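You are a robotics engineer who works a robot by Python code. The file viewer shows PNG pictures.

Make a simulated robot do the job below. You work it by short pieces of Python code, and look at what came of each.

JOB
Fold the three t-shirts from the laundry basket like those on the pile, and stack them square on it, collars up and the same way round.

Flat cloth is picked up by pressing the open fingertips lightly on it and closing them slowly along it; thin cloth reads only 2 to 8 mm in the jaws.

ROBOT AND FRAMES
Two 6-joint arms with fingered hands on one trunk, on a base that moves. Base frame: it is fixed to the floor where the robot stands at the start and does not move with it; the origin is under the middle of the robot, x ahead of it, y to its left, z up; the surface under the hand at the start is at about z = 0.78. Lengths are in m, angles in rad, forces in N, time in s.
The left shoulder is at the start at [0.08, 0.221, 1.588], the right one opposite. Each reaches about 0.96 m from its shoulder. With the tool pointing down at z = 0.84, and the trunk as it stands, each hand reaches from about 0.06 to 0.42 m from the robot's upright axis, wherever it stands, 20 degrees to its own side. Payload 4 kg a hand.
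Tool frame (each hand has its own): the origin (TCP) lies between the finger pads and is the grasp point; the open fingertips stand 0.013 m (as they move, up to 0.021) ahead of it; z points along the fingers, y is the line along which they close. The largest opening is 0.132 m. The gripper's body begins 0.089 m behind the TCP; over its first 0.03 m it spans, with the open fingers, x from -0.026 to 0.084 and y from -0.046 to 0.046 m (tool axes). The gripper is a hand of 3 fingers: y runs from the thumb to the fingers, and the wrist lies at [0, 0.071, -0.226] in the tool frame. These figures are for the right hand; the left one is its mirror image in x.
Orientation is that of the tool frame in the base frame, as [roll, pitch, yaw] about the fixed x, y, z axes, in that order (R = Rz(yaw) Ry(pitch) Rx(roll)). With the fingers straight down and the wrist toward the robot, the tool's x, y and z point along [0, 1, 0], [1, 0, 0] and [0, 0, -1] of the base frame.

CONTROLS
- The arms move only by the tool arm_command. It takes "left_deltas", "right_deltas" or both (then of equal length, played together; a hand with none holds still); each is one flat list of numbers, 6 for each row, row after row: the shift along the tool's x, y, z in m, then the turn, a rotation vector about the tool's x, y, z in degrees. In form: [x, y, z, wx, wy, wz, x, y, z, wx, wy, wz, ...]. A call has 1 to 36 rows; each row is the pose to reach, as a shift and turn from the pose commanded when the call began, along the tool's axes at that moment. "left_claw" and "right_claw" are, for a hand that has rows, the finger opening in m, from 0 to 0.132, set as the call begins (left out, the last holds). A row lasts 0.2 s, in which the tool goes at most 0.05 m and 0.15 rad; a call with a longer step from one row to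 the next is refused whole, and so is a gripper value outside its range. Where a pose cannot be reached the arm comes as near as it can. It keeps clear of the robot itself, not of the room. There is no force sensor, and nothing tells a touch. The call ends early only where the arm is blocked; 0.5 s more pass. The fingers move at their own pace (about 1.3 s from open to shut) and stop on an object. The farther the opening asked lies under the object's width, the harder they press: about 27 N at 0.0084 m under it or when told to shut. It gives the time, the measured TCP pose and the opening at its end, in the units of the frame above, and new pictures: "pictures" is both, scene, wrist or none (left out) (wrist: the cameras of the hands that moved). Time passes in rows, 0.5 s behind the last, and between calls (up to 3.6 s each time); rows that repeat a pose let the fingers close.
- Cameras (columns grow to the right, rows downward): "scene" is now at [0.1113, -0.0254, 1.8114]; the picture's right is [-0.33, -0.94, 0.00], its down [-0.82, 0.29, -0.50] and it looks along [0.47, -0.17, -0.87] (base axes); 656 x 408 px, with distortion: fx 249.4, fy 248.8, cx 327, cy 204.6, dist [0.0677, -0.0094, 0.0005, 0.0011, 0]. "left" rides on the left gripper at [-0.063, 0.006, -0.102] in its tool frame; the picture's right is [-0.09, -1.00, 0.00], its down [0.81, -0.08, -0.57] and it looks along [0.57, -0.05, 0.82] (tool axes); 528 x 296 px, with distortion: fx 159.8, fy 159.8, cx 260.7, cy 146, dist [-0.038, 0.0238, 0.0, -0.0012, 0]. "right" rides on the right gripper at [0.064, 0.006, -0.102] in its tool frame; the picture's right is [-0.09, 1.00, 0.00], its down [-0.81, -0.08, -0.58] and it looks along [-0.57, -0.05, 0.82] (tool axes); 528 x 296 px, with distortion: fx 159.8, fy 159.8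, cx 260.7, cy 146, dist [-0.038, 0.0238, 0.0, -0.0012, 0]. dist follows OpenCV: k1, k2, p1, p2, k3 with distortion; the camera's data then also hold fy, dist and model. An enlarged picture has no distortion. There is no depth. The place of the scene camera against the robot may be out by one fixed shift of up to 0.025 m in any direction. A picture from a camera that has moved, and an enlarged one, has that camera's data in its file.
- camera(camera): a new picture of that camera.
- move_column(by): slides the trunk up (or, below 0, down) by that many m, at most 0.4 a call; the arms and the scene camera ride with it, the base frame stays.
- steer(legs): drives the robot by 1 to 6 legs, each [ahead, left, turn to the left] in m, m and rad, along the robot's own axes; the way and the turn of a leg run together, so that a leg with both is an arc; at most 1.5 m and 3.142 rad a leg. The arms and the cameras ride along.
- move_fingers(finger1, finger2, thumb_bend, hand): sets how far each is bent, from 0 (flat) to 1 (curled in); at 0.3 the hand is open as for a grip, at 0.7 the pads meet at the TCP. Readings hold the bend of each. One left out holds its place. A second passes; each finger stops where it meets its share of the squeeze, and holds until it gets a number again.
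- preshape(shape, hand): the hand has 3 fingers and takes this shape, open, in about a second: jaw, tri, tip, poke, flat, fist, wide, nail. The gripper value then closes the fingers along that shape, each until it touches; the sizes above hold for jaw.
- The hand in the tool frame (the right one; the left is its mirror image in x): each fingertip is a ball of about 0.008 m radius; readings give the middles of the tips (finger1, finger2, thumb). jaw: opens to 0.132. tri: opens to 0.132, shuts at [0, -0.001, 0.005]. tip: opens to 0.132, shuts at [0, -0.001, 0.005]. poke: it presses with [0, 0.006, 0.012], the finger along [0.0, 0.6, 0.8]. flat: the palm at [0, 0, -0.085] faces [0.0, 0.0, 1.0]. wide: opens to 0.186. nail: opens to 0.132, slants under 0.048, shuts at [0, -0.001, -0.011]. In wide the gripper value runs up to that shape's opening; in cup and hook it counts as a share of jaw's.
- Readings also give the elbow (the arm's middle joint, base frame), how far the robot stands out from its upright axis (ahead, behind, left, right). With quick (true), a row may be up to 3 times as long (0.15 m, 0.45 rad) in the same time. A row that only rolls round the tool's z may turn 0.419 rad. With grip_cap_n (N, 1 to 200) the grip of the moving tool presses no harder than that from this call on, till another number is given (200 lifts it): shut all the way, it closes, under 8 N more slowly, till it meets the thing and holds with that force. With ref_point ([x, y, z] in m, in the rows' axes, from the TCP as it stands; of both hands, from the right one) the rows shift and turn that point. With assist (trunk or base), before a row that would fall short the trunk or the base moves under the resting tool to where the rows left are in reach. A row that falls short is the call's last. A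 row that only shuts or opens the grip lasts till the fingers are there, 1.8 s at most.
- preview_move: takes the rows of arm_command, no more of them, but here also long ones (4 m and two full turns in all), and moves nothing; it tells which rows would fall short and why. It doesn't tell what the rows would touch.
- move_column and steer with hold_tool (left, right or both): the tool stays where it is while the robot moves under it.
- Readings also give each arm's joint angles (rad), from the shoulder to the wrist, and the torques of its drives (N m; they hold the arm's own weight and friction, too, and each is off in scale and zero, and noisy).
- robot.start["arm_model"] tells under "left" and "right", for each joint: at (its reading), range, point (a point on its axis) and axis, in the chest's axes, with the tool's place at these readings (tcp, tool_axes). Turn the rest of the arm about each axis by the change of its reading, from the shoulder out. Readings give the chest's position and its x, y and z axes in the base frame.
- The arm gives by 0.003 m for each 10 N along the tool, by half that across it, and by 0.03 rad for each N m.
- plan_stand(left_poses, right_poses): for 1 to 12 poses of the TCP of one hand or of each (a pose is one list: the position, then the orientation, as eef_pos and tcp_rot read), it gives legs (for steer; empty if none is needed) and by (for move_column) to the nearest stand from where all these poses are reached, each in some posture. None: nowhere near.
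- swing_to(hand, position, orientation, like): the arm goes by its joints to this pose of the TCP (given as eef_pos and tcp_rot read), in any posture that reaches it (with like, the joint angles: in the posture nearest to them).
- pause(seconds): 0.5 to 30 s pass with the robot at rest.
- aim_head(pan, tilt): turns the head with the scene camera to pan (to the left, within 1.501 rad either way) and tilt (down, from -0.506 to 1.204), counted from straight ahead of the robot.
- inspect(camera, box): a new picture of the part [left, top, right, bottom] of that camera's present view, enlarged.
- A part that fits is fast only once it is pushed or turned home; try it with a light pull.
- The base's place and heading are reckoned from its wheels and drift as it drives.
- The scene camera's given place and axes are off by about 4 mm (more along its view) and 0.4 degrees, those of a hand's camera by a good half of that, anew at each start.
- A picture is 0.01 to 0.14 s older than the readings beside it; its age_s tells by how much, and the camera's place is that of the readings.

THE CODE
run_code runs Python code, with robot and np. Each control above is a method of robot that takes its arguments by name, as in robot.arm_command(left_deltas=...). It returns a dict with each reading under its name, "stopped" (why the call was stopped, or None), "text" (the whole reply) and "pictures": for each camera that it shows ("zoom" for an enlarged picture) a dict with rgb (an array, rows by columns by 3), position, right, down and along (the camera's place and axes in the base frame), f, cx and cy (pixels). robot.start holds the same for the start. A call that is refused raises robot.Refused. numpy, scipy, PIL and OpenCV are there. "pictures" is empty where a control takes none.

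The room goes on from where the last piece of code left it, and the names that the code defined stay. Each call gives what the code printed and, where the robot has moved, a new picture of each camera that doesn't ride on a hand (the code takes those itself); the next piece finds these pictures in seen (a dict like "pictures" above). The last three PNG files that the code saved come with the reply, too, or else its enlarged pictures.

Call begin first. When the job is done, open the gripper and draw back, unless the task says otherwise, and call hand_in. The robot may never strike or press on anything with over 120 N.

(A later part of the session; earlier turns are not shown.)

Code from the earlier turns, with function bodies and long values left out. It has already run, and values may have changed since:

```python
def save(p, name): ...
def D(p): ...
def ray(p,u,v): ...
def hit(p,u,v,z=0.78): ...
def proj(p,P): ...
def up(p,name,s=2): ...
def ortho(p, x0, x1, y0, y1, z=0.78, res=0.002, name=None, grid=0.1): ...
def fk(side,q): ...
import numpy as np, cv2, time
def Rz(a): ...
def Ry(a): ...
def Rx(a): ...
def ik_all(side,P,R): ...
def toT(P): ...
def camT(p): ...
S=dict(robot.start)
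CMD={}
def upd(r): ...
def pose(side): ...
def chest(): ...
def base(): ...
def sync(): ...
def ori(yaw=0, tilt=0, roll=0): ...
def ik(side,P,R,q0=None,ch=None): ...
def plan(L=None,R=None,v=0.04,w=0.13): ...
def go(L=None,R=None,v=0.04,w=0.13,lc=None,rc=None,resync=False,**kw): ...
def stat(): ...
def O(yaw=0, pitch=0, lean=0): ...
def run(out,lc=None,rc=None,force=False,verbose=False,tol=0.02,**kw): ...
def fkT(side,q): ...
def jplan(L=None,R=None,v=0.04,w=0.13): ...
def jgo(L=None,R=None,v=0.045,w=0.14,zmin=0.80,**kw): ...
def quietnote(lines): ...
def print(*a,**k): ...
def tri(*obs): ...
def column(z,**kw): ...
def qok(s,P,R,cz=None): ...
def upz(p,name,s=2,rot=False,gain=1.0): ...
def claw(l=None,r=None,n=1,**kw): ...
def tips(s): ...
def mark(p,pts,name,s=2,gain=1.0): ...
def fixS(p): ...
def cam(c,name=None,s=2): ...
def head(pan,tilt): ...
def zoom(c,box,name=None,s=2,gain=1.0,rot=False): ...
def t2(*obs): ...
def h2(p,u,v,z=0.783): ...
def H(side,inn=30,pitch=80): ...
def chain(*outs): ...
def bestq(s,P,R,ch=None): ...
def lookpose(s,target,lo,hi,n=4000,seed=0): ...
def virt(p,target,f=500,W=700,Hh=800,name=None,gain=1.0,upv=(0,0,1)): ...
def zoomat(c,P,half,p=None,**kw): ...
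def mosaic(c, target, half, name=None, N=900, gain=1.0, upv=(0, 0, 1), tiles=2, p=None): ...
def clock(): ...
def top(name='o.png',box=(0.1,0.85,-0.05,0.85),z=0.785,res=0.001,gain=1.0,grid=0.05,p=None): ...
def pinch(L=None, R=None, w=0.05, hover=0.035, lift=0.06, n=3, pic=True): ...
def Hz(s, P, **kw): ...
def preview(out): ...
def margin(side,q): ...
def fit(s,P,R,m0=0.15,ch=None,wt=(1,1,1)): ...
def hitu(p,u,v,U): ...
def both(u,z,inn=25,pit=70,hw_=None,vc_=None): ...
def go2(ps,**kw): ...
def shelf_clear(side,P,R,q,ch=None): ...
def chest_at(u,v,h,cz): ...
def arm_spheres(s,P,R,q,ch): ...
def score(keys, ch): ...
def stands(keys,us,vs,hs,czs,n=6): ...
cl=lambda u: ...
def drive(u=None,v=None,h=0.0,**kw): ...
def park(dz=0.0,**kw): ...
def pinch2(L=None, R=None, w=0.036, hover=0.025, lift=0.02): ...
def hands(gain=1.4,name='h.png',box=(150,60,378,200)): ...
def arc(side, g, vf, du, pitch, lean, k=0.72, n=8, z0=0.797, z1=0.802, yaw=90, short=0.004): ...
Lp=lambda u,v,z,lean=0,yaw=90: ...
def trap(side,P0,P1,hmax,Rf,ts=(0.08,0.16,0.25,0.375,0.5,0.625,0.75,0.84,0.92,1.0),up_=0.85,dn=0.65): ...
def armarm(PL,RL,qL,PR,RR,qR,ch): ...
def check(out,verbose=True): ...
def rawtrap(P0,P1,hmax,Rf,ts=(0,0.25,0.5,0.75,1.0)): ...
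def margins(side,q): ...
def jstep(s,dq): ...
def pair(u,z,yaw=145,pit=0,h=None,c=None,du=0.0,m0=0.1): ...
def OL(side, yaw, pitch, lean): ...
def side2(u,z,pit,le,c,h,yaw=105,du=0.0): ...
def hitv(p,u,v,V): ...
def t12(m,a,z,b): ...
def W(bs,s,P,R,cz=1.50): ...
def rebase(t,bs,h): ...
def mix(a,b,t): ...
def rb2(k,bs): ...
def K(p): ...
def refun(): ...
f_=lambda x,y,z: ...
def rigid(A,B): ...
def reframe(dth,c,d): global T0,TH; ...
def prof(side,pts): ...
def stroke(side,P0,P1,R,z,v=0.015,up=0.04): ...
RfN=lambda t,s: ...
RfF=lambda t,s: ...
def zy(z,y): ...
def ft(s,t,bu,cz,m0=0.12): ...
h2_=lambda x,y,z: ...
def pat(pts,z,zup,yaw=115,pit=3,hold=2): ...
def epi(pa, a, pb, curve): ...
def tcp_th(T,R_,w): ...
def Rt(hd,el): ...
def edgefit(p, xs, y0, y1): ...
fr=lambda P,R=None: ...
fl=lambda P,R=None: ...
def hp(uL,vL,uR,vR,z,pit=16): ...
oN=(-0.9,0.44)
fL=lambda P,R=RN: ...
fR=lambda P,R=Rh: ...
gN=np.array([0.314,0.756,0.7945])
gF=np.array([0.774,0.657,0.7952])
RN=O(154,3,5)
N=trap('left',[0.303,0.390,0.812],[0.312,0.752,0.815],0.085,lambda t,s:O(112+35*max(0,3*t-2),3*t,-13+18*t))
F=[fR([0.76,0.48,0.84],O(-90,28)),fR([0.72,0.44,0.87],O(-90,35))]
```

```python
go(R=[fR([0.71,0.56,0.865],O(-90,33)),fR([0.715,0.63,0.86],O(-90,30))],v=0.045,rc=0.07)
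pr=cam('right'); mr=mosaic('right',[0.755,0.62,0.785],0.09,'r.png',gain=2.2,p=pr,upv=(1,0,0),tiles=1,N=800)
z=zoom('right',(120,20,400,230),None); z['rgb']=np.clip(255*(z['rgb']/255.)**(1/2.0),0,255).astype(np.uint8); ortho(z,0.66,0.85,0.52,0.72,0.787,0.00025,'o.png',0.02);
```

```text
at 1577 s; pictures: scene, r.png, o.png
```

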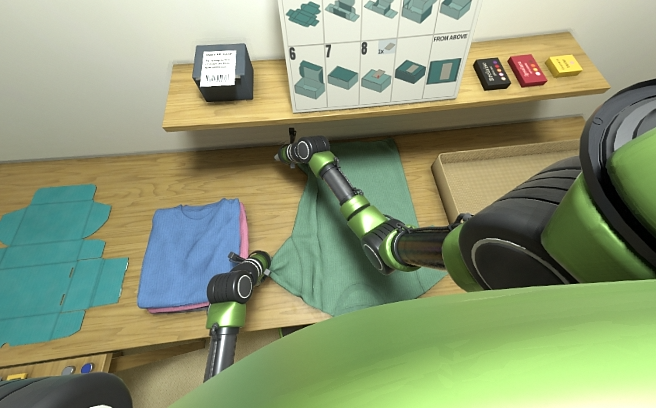

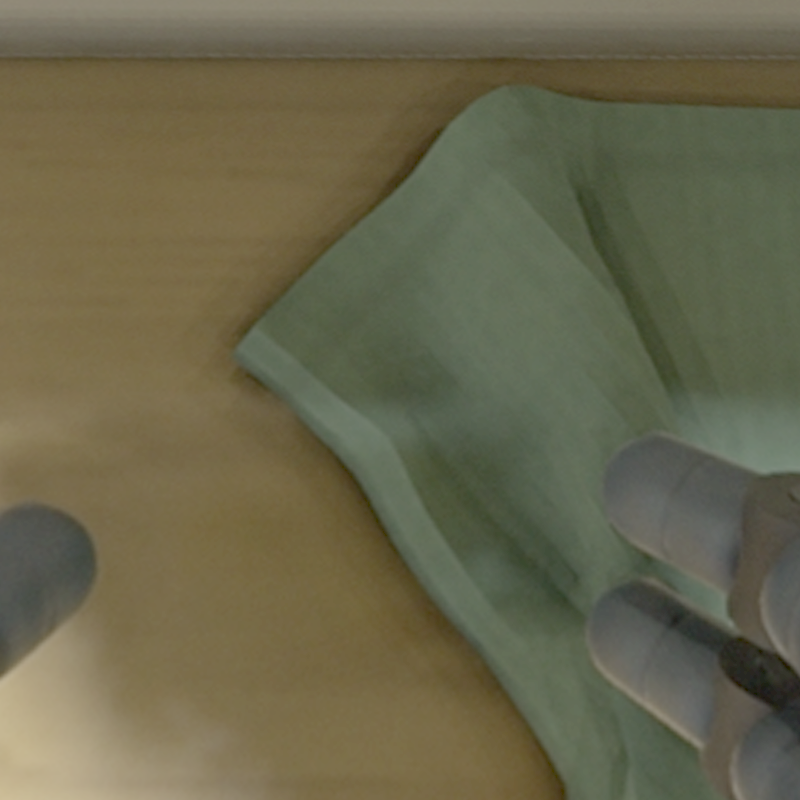

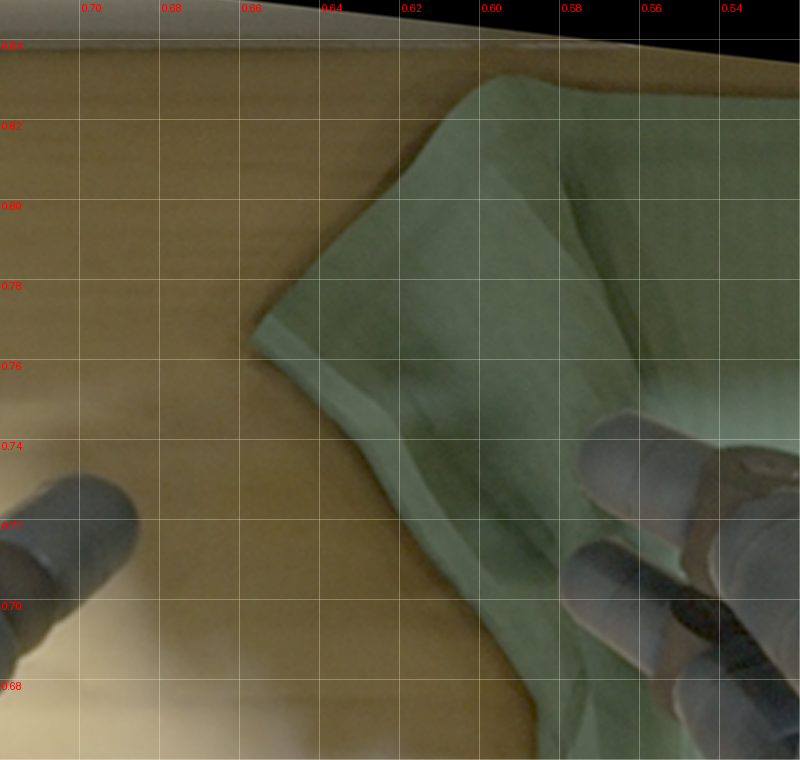

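```python
gF=np.array([0.760,0.628,0.7938]); RF=O(-90,8,-3)
go(R=[fR(gF+[-0.005,0.02,0.04],O(-90,16,-3))],rc=0.042,v=0.03)
pinch2(R=(gF,RF,(0,1)),w=0.042,hover=0.016,lift=0.0)
go(R=(gF+[0.003,0.003,0.02],O(-90,13,-2)),v=0.008); print(S['right_bend'])
z=zoom('right',(190,70,340,190),'r.png',gain=2.3)
```

```text
right: n=2 margin 0.95 (j3, row 1) shelf -0.001 (row 0) jump 0.26 BAD
Traceback (most recent call last):
  File "code363", line 2, in <module>
    go(R=[fR(gF+[-0.005,0.02,0.04],O(-90,16,-3))],rc=0.042,v=0.03)
    ~~^^^^^^^^^^^^^^^^^^^^^^^^^^^^^^^^^^^^^^^^^^^^^^^^^^^^^^^^^^^^
  File "code6", line 94, in go
    return run(plan(L,R,v,w),lc,rc,**kw)
  File "code9", line 3, in run
    if not check(out,verbose) and not force: raise RuntimeError('path check failed')
                                             ^^^^^^^^^^^^^^^^^^^^^^^^^^^^^^^^^^^^^^^
RuntimeError: path check failed
at 1577 s; pictures: none, as the robot has not moved
```

```python
go(R=[fR(gF+[-0.012,0.02,0.035],O(-90,26,-2)),fR(gF+[0,0.021,0.018],O(-90,13,-3))],rc=0.042,v=0.03,verbose=True)
pinch2(R=(gF,RF,(0,1)),w=0.042,hover=0.012,lift=0.0)
go(R=(gF+[0.003,0.003,0.02],O(-90,16,-2)),v=0.008); print(S['right_bend'])
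z=zoom('right',(190,70,340,190),'r.png',gain=2.3)
```

```text
right: n=4 margin 0.76 (j3, row 3) shelf 0.010 (row 0) jump 0.20 
  arm-arm 0.212 row 0 
right down [-0.0009  0.0001  0.0021] 0.0413
right shut 0.0 [0.71, 0.71, 0.7]
[0.73, 0.73, 0.7]
at 1583 s; pictures: scene, r.png
```

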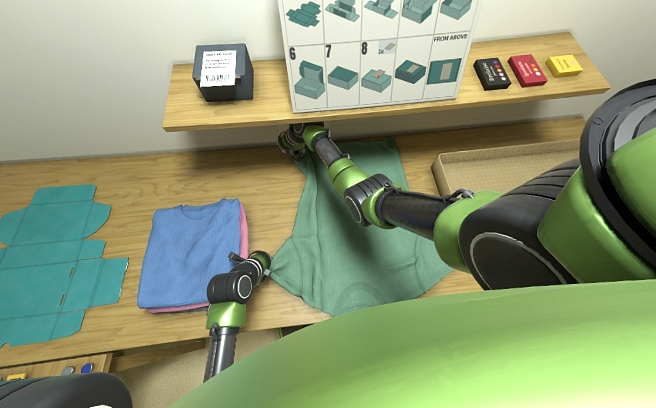

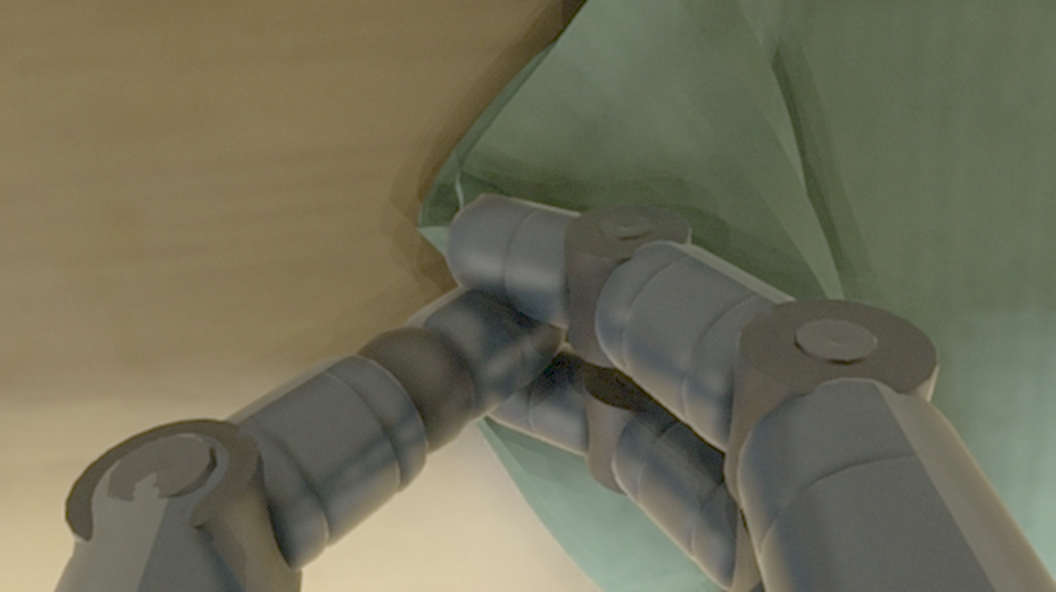

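```python
go(R=[(np.array([0.778,0.648,0.816]),O(-90,22,0)),(np.array([0.796,0.662,0.812]),O(-90,28,0))],L=fL([0.305,0.772,0.822],O(154,3,8)),v=0.008,verbose=True); print(S['right_bend'],S['left_bend'])
z=zoom('right',(150,40,380,220),'r.png',gain=2.3)
top('o.png',box=(0.08,0.86,0.3,0.86),res=0.0009,gain=1.3);
```

```text
left: n=6 margin 0.30 (j2, row 0) shelf 0.025 (row 0) jump 0.05 
  right: n=6 margin 0.75 (j3, row 5) shelf 0.014 (row 5) jump 0.05 
  arm-arm 0.234 row 5 
[0.73, 0.73, 0.7] [0.73, 0.71, 0.7]
at 1585 s; pictures: scene, r.png, o.png
```

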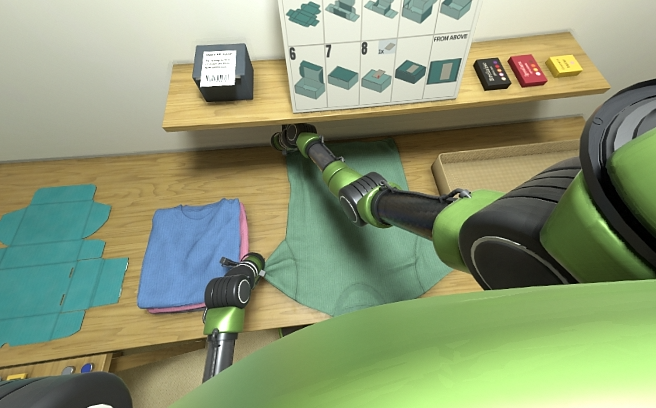

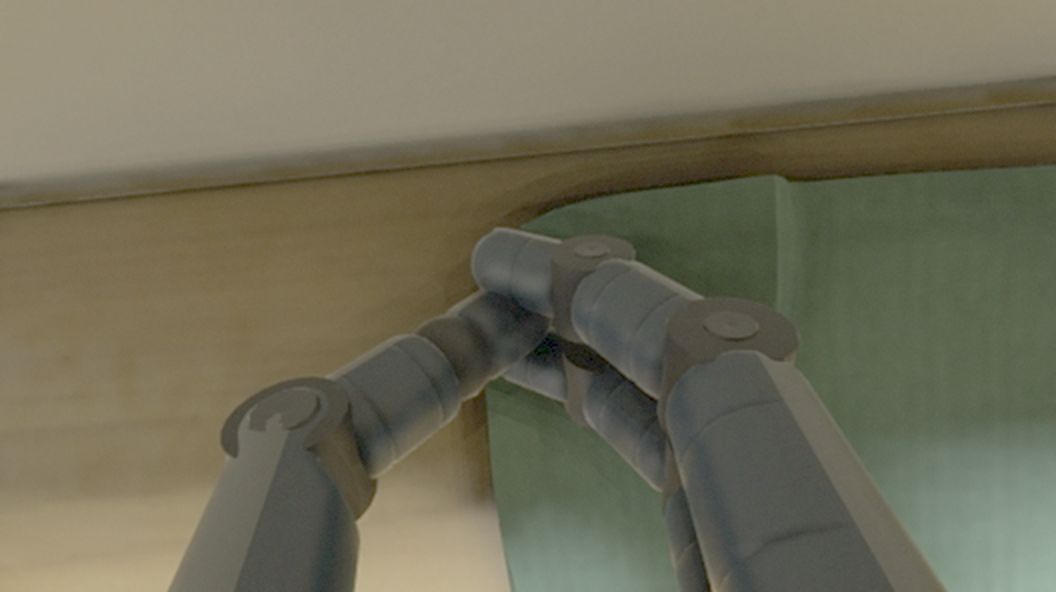

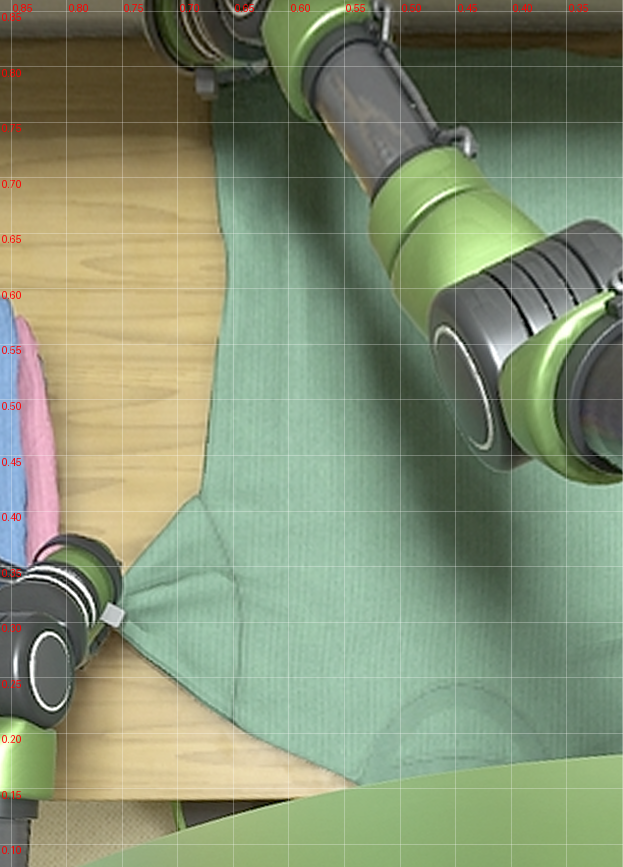

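```python
N=trap('left',[0.305,0.772,0.822],[0.312,0.450,0.814],0.08,lambda t,s:O(154-42*min(1,3*t),3*(1-t),8-20*t))
F=trap('right',[0.796,0.662,0.812],[0.793,0.520,0.808],0.034,lambda t,s:O(-90,28+2*s,8*s+4*t))
go(L=N,R=F,v=0.03,verbose=True); print(S['left_bend'],S['right_bend'])
top('o.png',box=(0.08,0.86,0.2,0.86),res=0.0009,gain=1.3); cam('left','l.png'); z=zoom('right',(100,20,400,260),'r.png',gain=2.3)
```

```text
left: n=20 margin 0.26 (j3, row 5) shelf 0.041 (row 0) jump 0.08 
  right: n=20 margin 0.81 (j3, row 0) shelf 0.015 (row 0) jump 0.05 
  arm-arm 0.056 row 19 
[0.73, 0.71, 0.7] [0.73, 0.73, 0.7]
at 1590 s; pictures: scene, o.png, l.png, r.png
```

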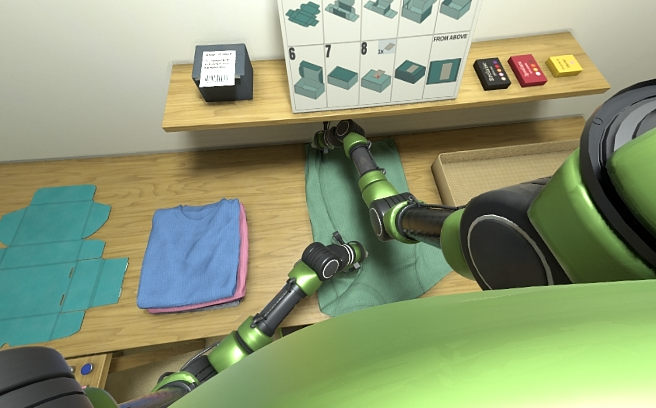

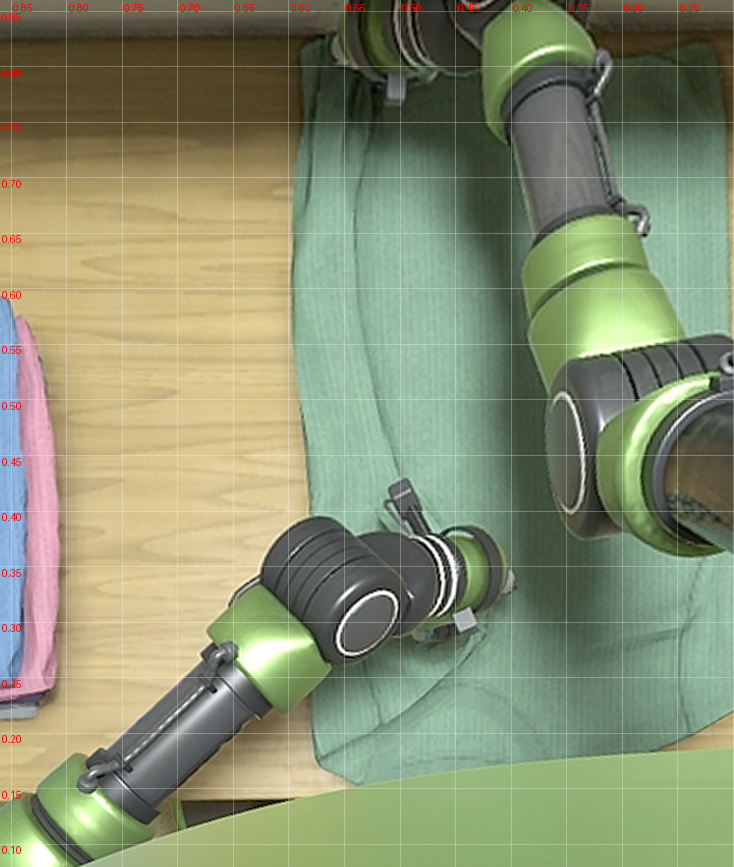

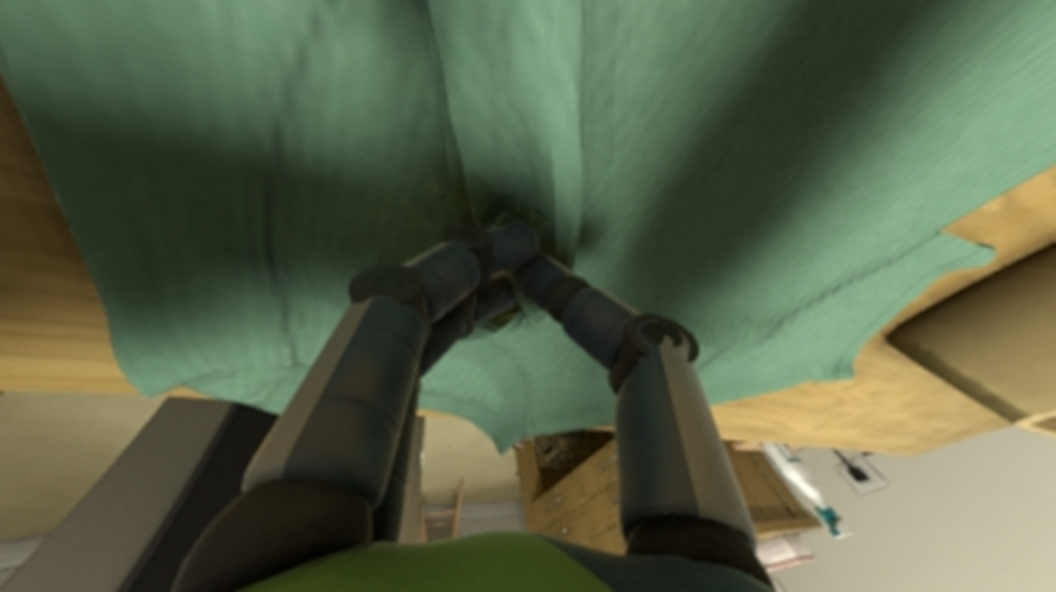

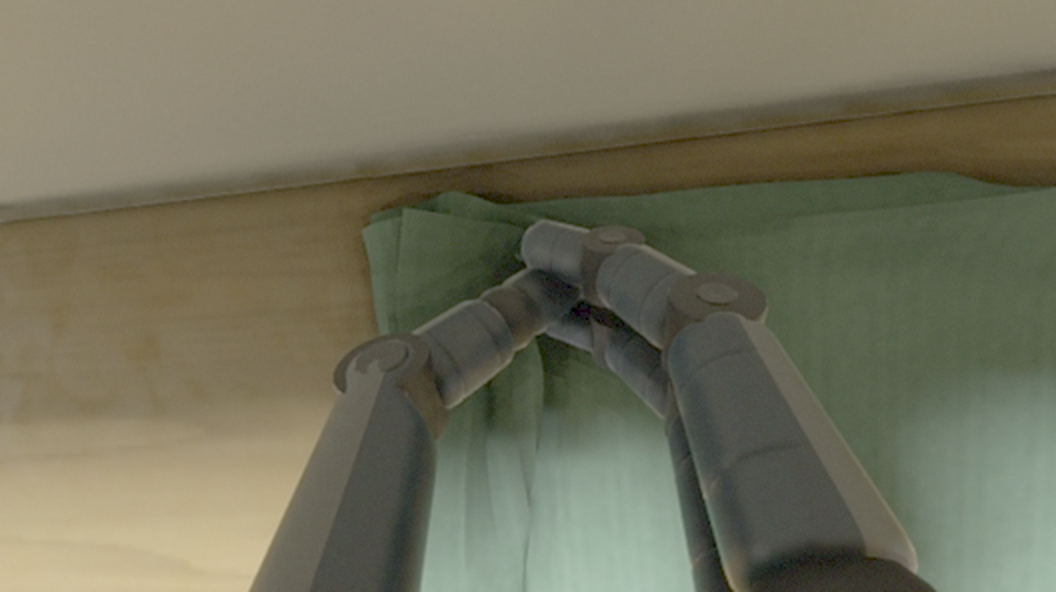

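```python
go(L=fL([0.309,0.441,0.812],CMD['left'][1]),R=(np.array([0.797,0.480,0.808]),CMD['right'][1]),v=0.008,verbose=True); print(S['left_bend'],S['right_bend'])
top('o.png',box=(0.08,0.86,0.2,0.86),res=0.0009,gain=1.3); z=zoom('right',(100,20,400,260),'r.png',gain=2.3)
```

```text
left: n=6 margin 0.38 (j6, row 5) shelf 0.070 (row 2) jump 0.01 
  right: n=6 margin 0.97 (j5, row 5) shelf 0.013 (row 5) jump 0.01 
  arm-arm 0.056 row 0 
[0.73, 0.71, 0.7] [0.73, 0.73, 0.7]
at 1592 s; pictures: scene, o.png, r.png
```

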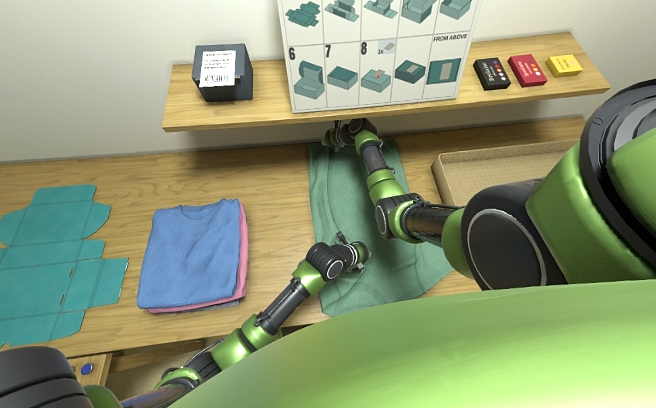

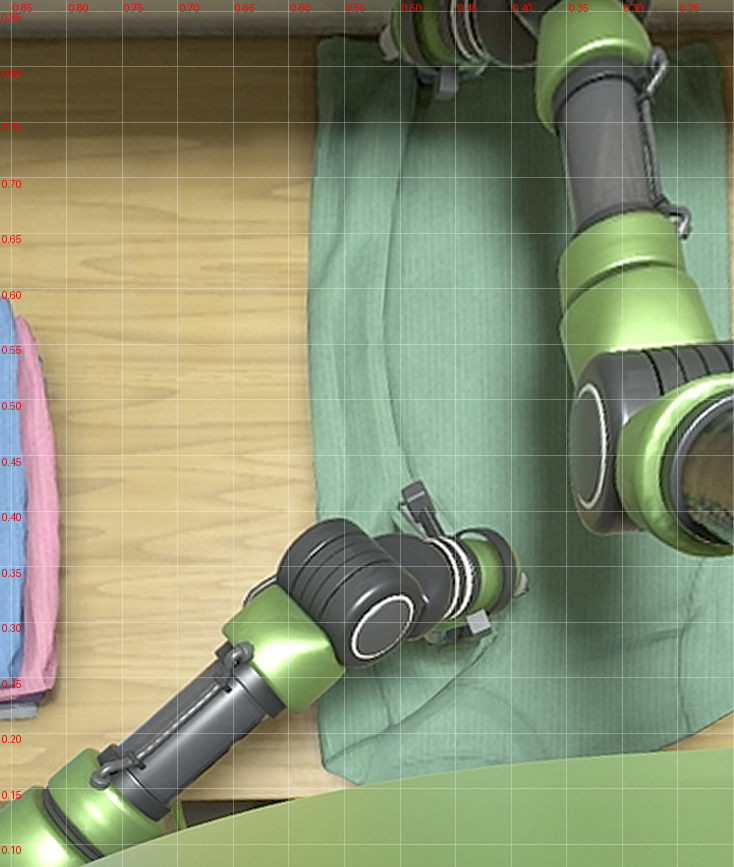

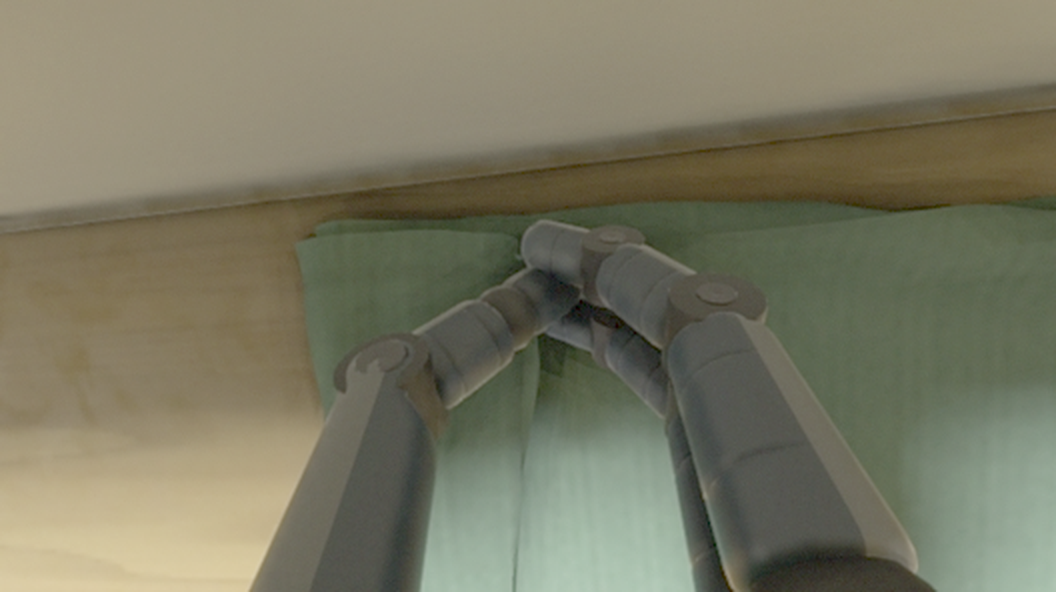

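```python
claw(0.028,0.028,n=2)
PL,RL=CMD['left']; PR,RR=CMD['right']
go(L=[fL(PL+[0,-0.012,0.012],RL),fL(PL+[0,-0.012,0.06],RL),fL([0.40,0.62,0.93],O(110,10)),fL([0.42,0.90,1.0],O(100,25))],R=[(PR+[0,-0.012,0.006],RR),fR(PR+[-0.02,-0.025,0.04],O(-90,33)),fR([0.68,0.36,0.89],O(-90,38)),fR([0.56,0.22,0.97],O(-90,35))],v=[0.01,0.025,0.045,0.045],verbose=True)
ps=cam('scene')
top('o.png',box=(0.08,0.86,0.02,0.7),res=0.0008,gain=1.25,p=ps); top('a.png',box=(0.14,0.50,0.30,0.62),z=0.79,res=0.0004,gain=1.1,p=ps);
```

```text
left: n=16 margin 0.05 (j5, row 15) shelf 0.086 (row 15) jump 0.16 
  right: n=16 margin 0.11 (j5, row 15) shelf 0.009 (row 5) jump 0.14 
  arm-arm 0.000 row 3
at 1597 s; pictures: scene, o.png, a.png
```

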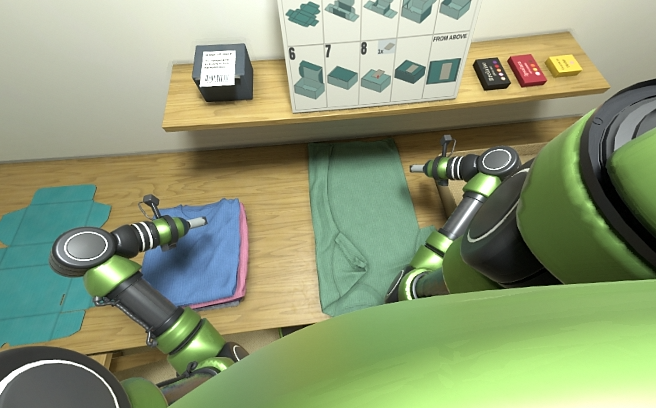

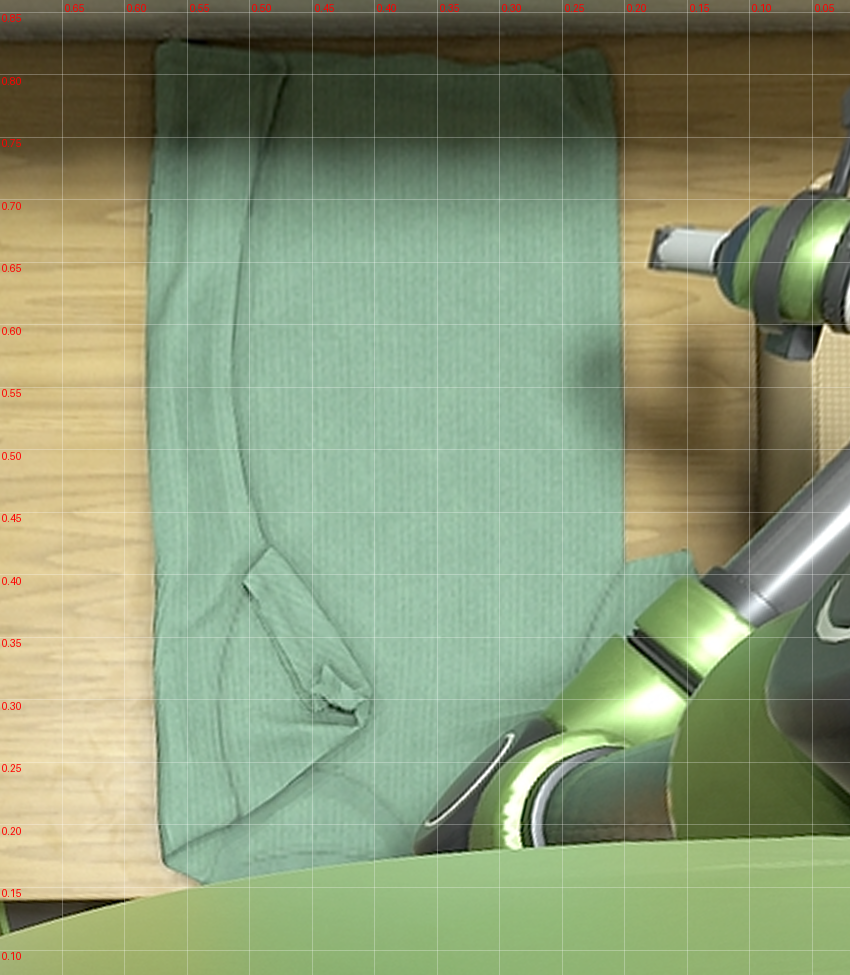

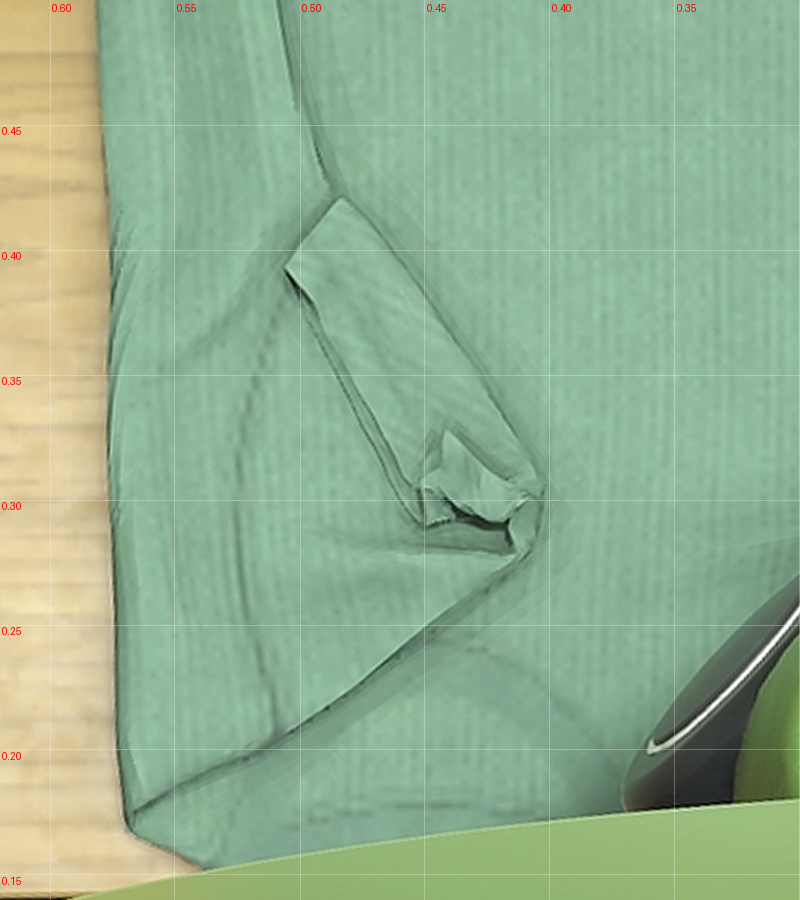

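```python
drive(-0.13,0.46,0.0); print(base())
p=head(0,1.1); top('a.png',box=(0.14,0.50,0.28,0.62),z=0.79,res=0.0005,gain=1.1);
Rs=O(-65,8,0)
jgo(R=fit('right',[0.31,0.46,0.88],Rs),L=fit('left',[0.30,0.80,1.0],O(100,30)),rc=0.0)
```

```text
[-0.12706074  0.4543939   0.0029425 ]
at 1606 s; pictures: scene, a.png
```

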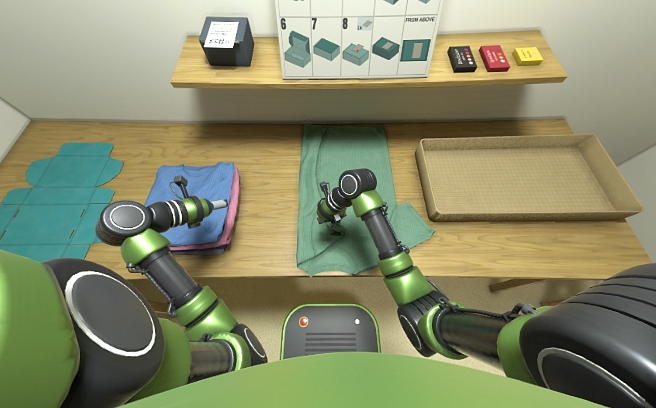

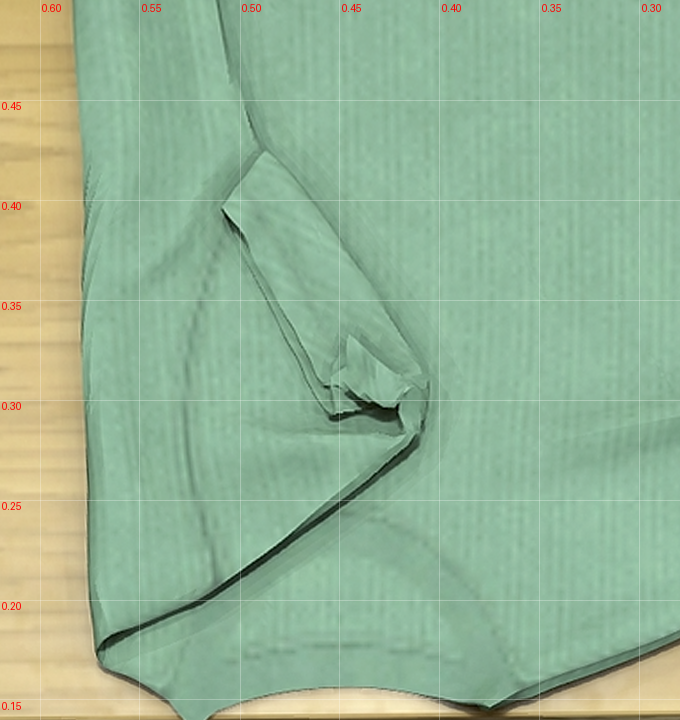

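```python
stroke('right',(0.318,0.497),(0.385,0.385),Rs,0.8035)
go(R=fit('right',[0.38,0.20,0.93],O(-80,20)),v=0.045)
top('a.png',box=(0.14,0.50,0.28,0.62),z=0.79,res=0.0005,gain=1.1);
```

```text
at 1612 s; pictures: scene, a.png
```

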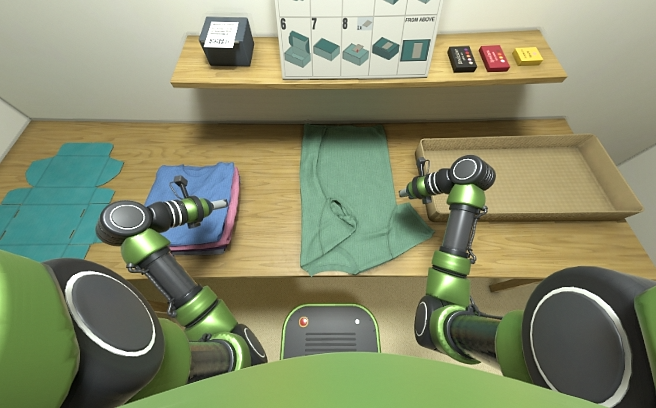

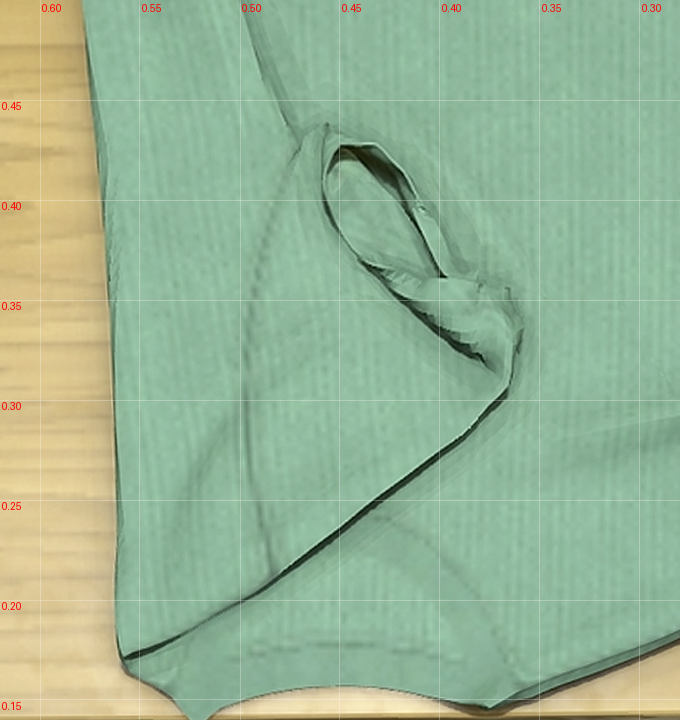

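```python
ps=cam('scene'); zs=zoomat('scene',[0.37,0.41,0.80],0.09,p=ps,name='a.png',gain=1.1)
go(R=fit('right',[0.345,0.39,0.885],O(-60,12)),v=0.045,rc=0.07)
pr=cam('right'); mr=mosaic('right',[0.37,0.41,0.80],0.075,'r.png',gain=1.2,p=pr,upv=(1,0,0),tiles=1,N=900)
```

```text
at 1613 s; pictures: scene, a.png, r.png
```

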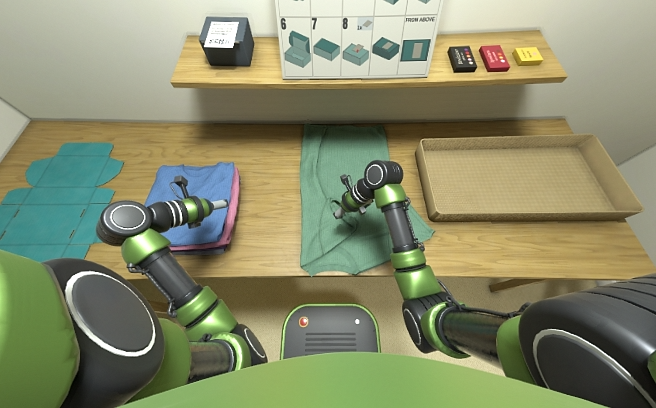

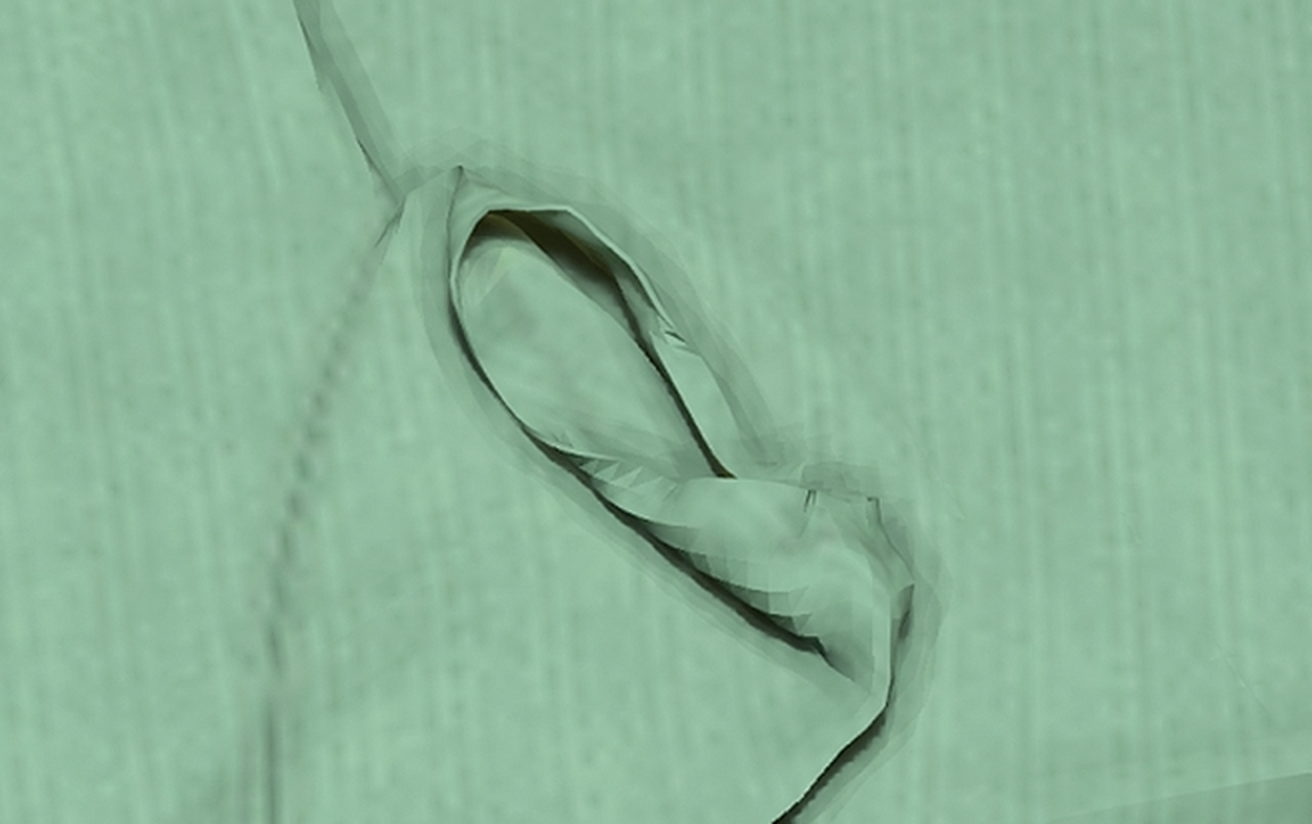

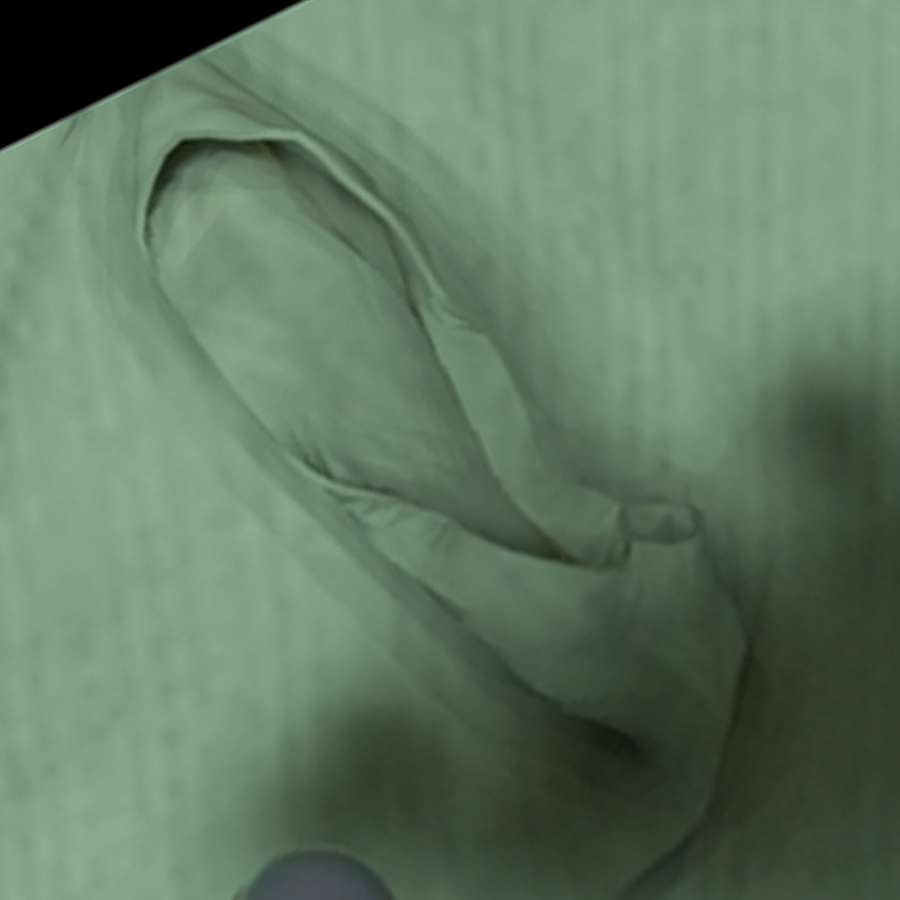

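```python
for a,b_ in (((183,140),(492,212)),((298,133),(570,208)),((445,303),(668,325)),((300,460),(545,443)),((147,235),(455,280)),((698,512),(878,500)),((748,640),(913,585)),((640,760),(828,660)),((560,562),(730,478))):
    print(t12(mr,a,zs,b_))
```

```text
(array([0.4182, 0.4508, 0.8084]), [0.0016, 0.0016])
(array([0.4204, 0.4333, 0.8055]), [0.0013, 0.0013])
(array([0.3945, 0.4107, 0.7979]), [0.0001, 0.0001])
(array([0.3682, 0.4369, 0.7917]), [0.0011, 0.0011])
(array([0.4047, 0.4587, 0.801 ]), [0.0012, 0.0012])
(array([0.3581, 0.3647, 0.7848]), [0.0002, 0.0002])
(array([0.3358, 0.3578, 0.7904]), [0.0007, 0.0007])
(array([0.3161, 0.3776, 0.7955]), [0.0005, 0.0005])
(array([0.3524, 0.3958, 0.8097]), [0.0031, 0.0031])
at 1613 s; pictures: none, as the robot has not moved
```

```python
Rs=O(-53,4,0); o_=np.array([0.6,-0.8]); g=np.array([0.390,0.421,0.8065])
pinch2(R=(g,Rs,-o_,0.3),w=0.05,hover=0.035,lift=0.0)
go(R=[(g+[0.006,-0.008,0.012],Rs),(g+[0.018,-0.022,0.008],Rs)],v=0.006); print(S['right_bend'])
pr=cam('right','r.png'); ps=cam('scene'); top('a.png',box=(0.14,0.50,0.28,0.62),z=0.79,res=0.0005,gain=1.1,p=ps);
```

```text
right down [ 0.0002 -0.0021  0.0003] 0.0497
right shut 0.0 [0.68, 0.69, 0.7]
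[0.71, 0.72, 0.7]
at 1620 s; pictures: scene, r.png, a.png
```

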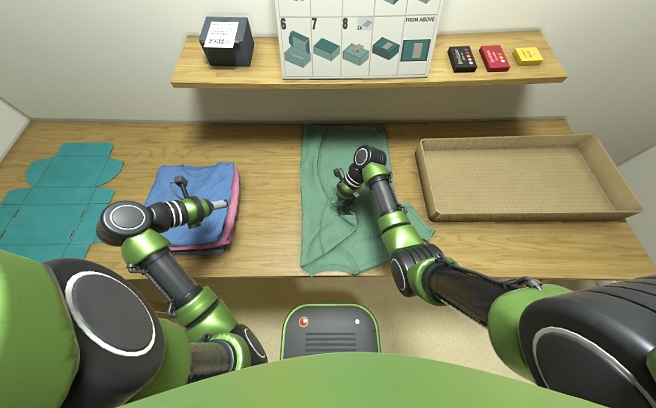

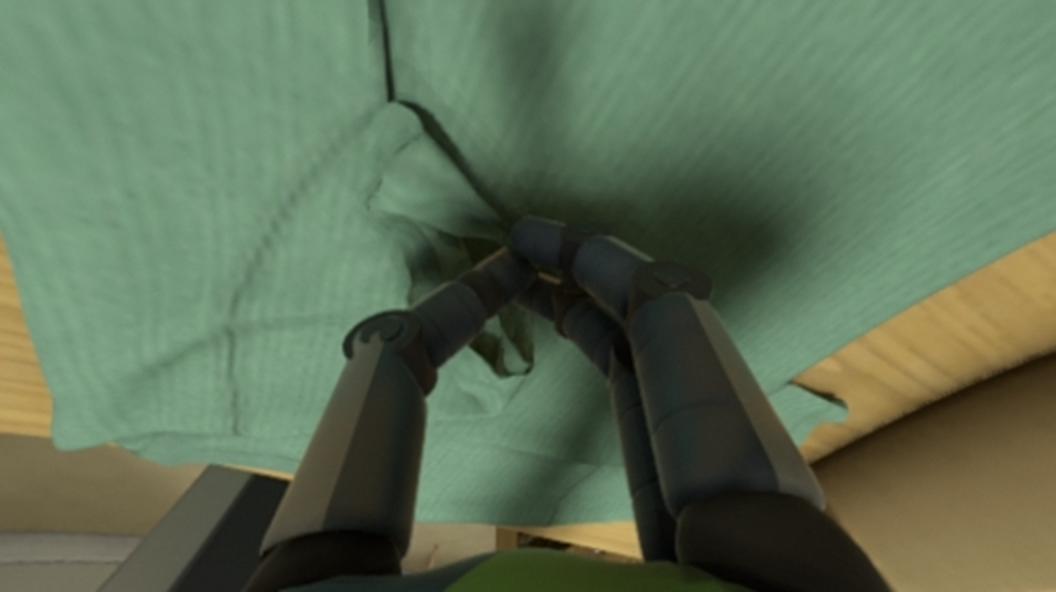

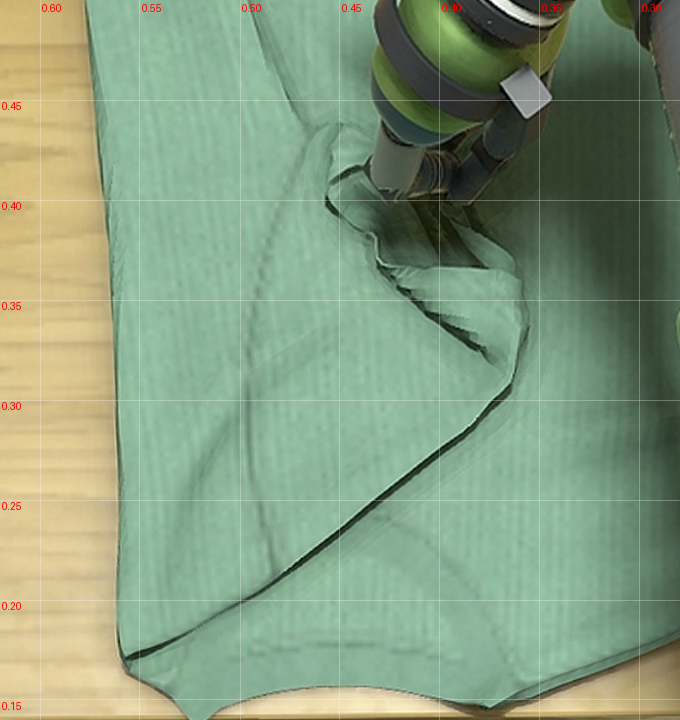

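```python
go(R=[(g+[0.020,-0.026,0.001],Rs)],v=0.006)
claw(r=0.022,n=2)
P=CMD['right'][0]
go(R=[(P+[0.004,-0.005,0.04],Rs),fit('right',[0.38,0.20,0.93],O(-80,20))],v=[0.02,0.045])
ps=cam('scene'); zs=zoomat('scene',[0.37,0.41,0.80],0.09,p=ps,name='a.png',gain=1.1); top('o.png',box=(0.08,0.86,0.02,0.7),res=0.0008,gain=1.25,p=ps);
```

```text
at 1629 s; pictures: scene, a.png, o.png
```

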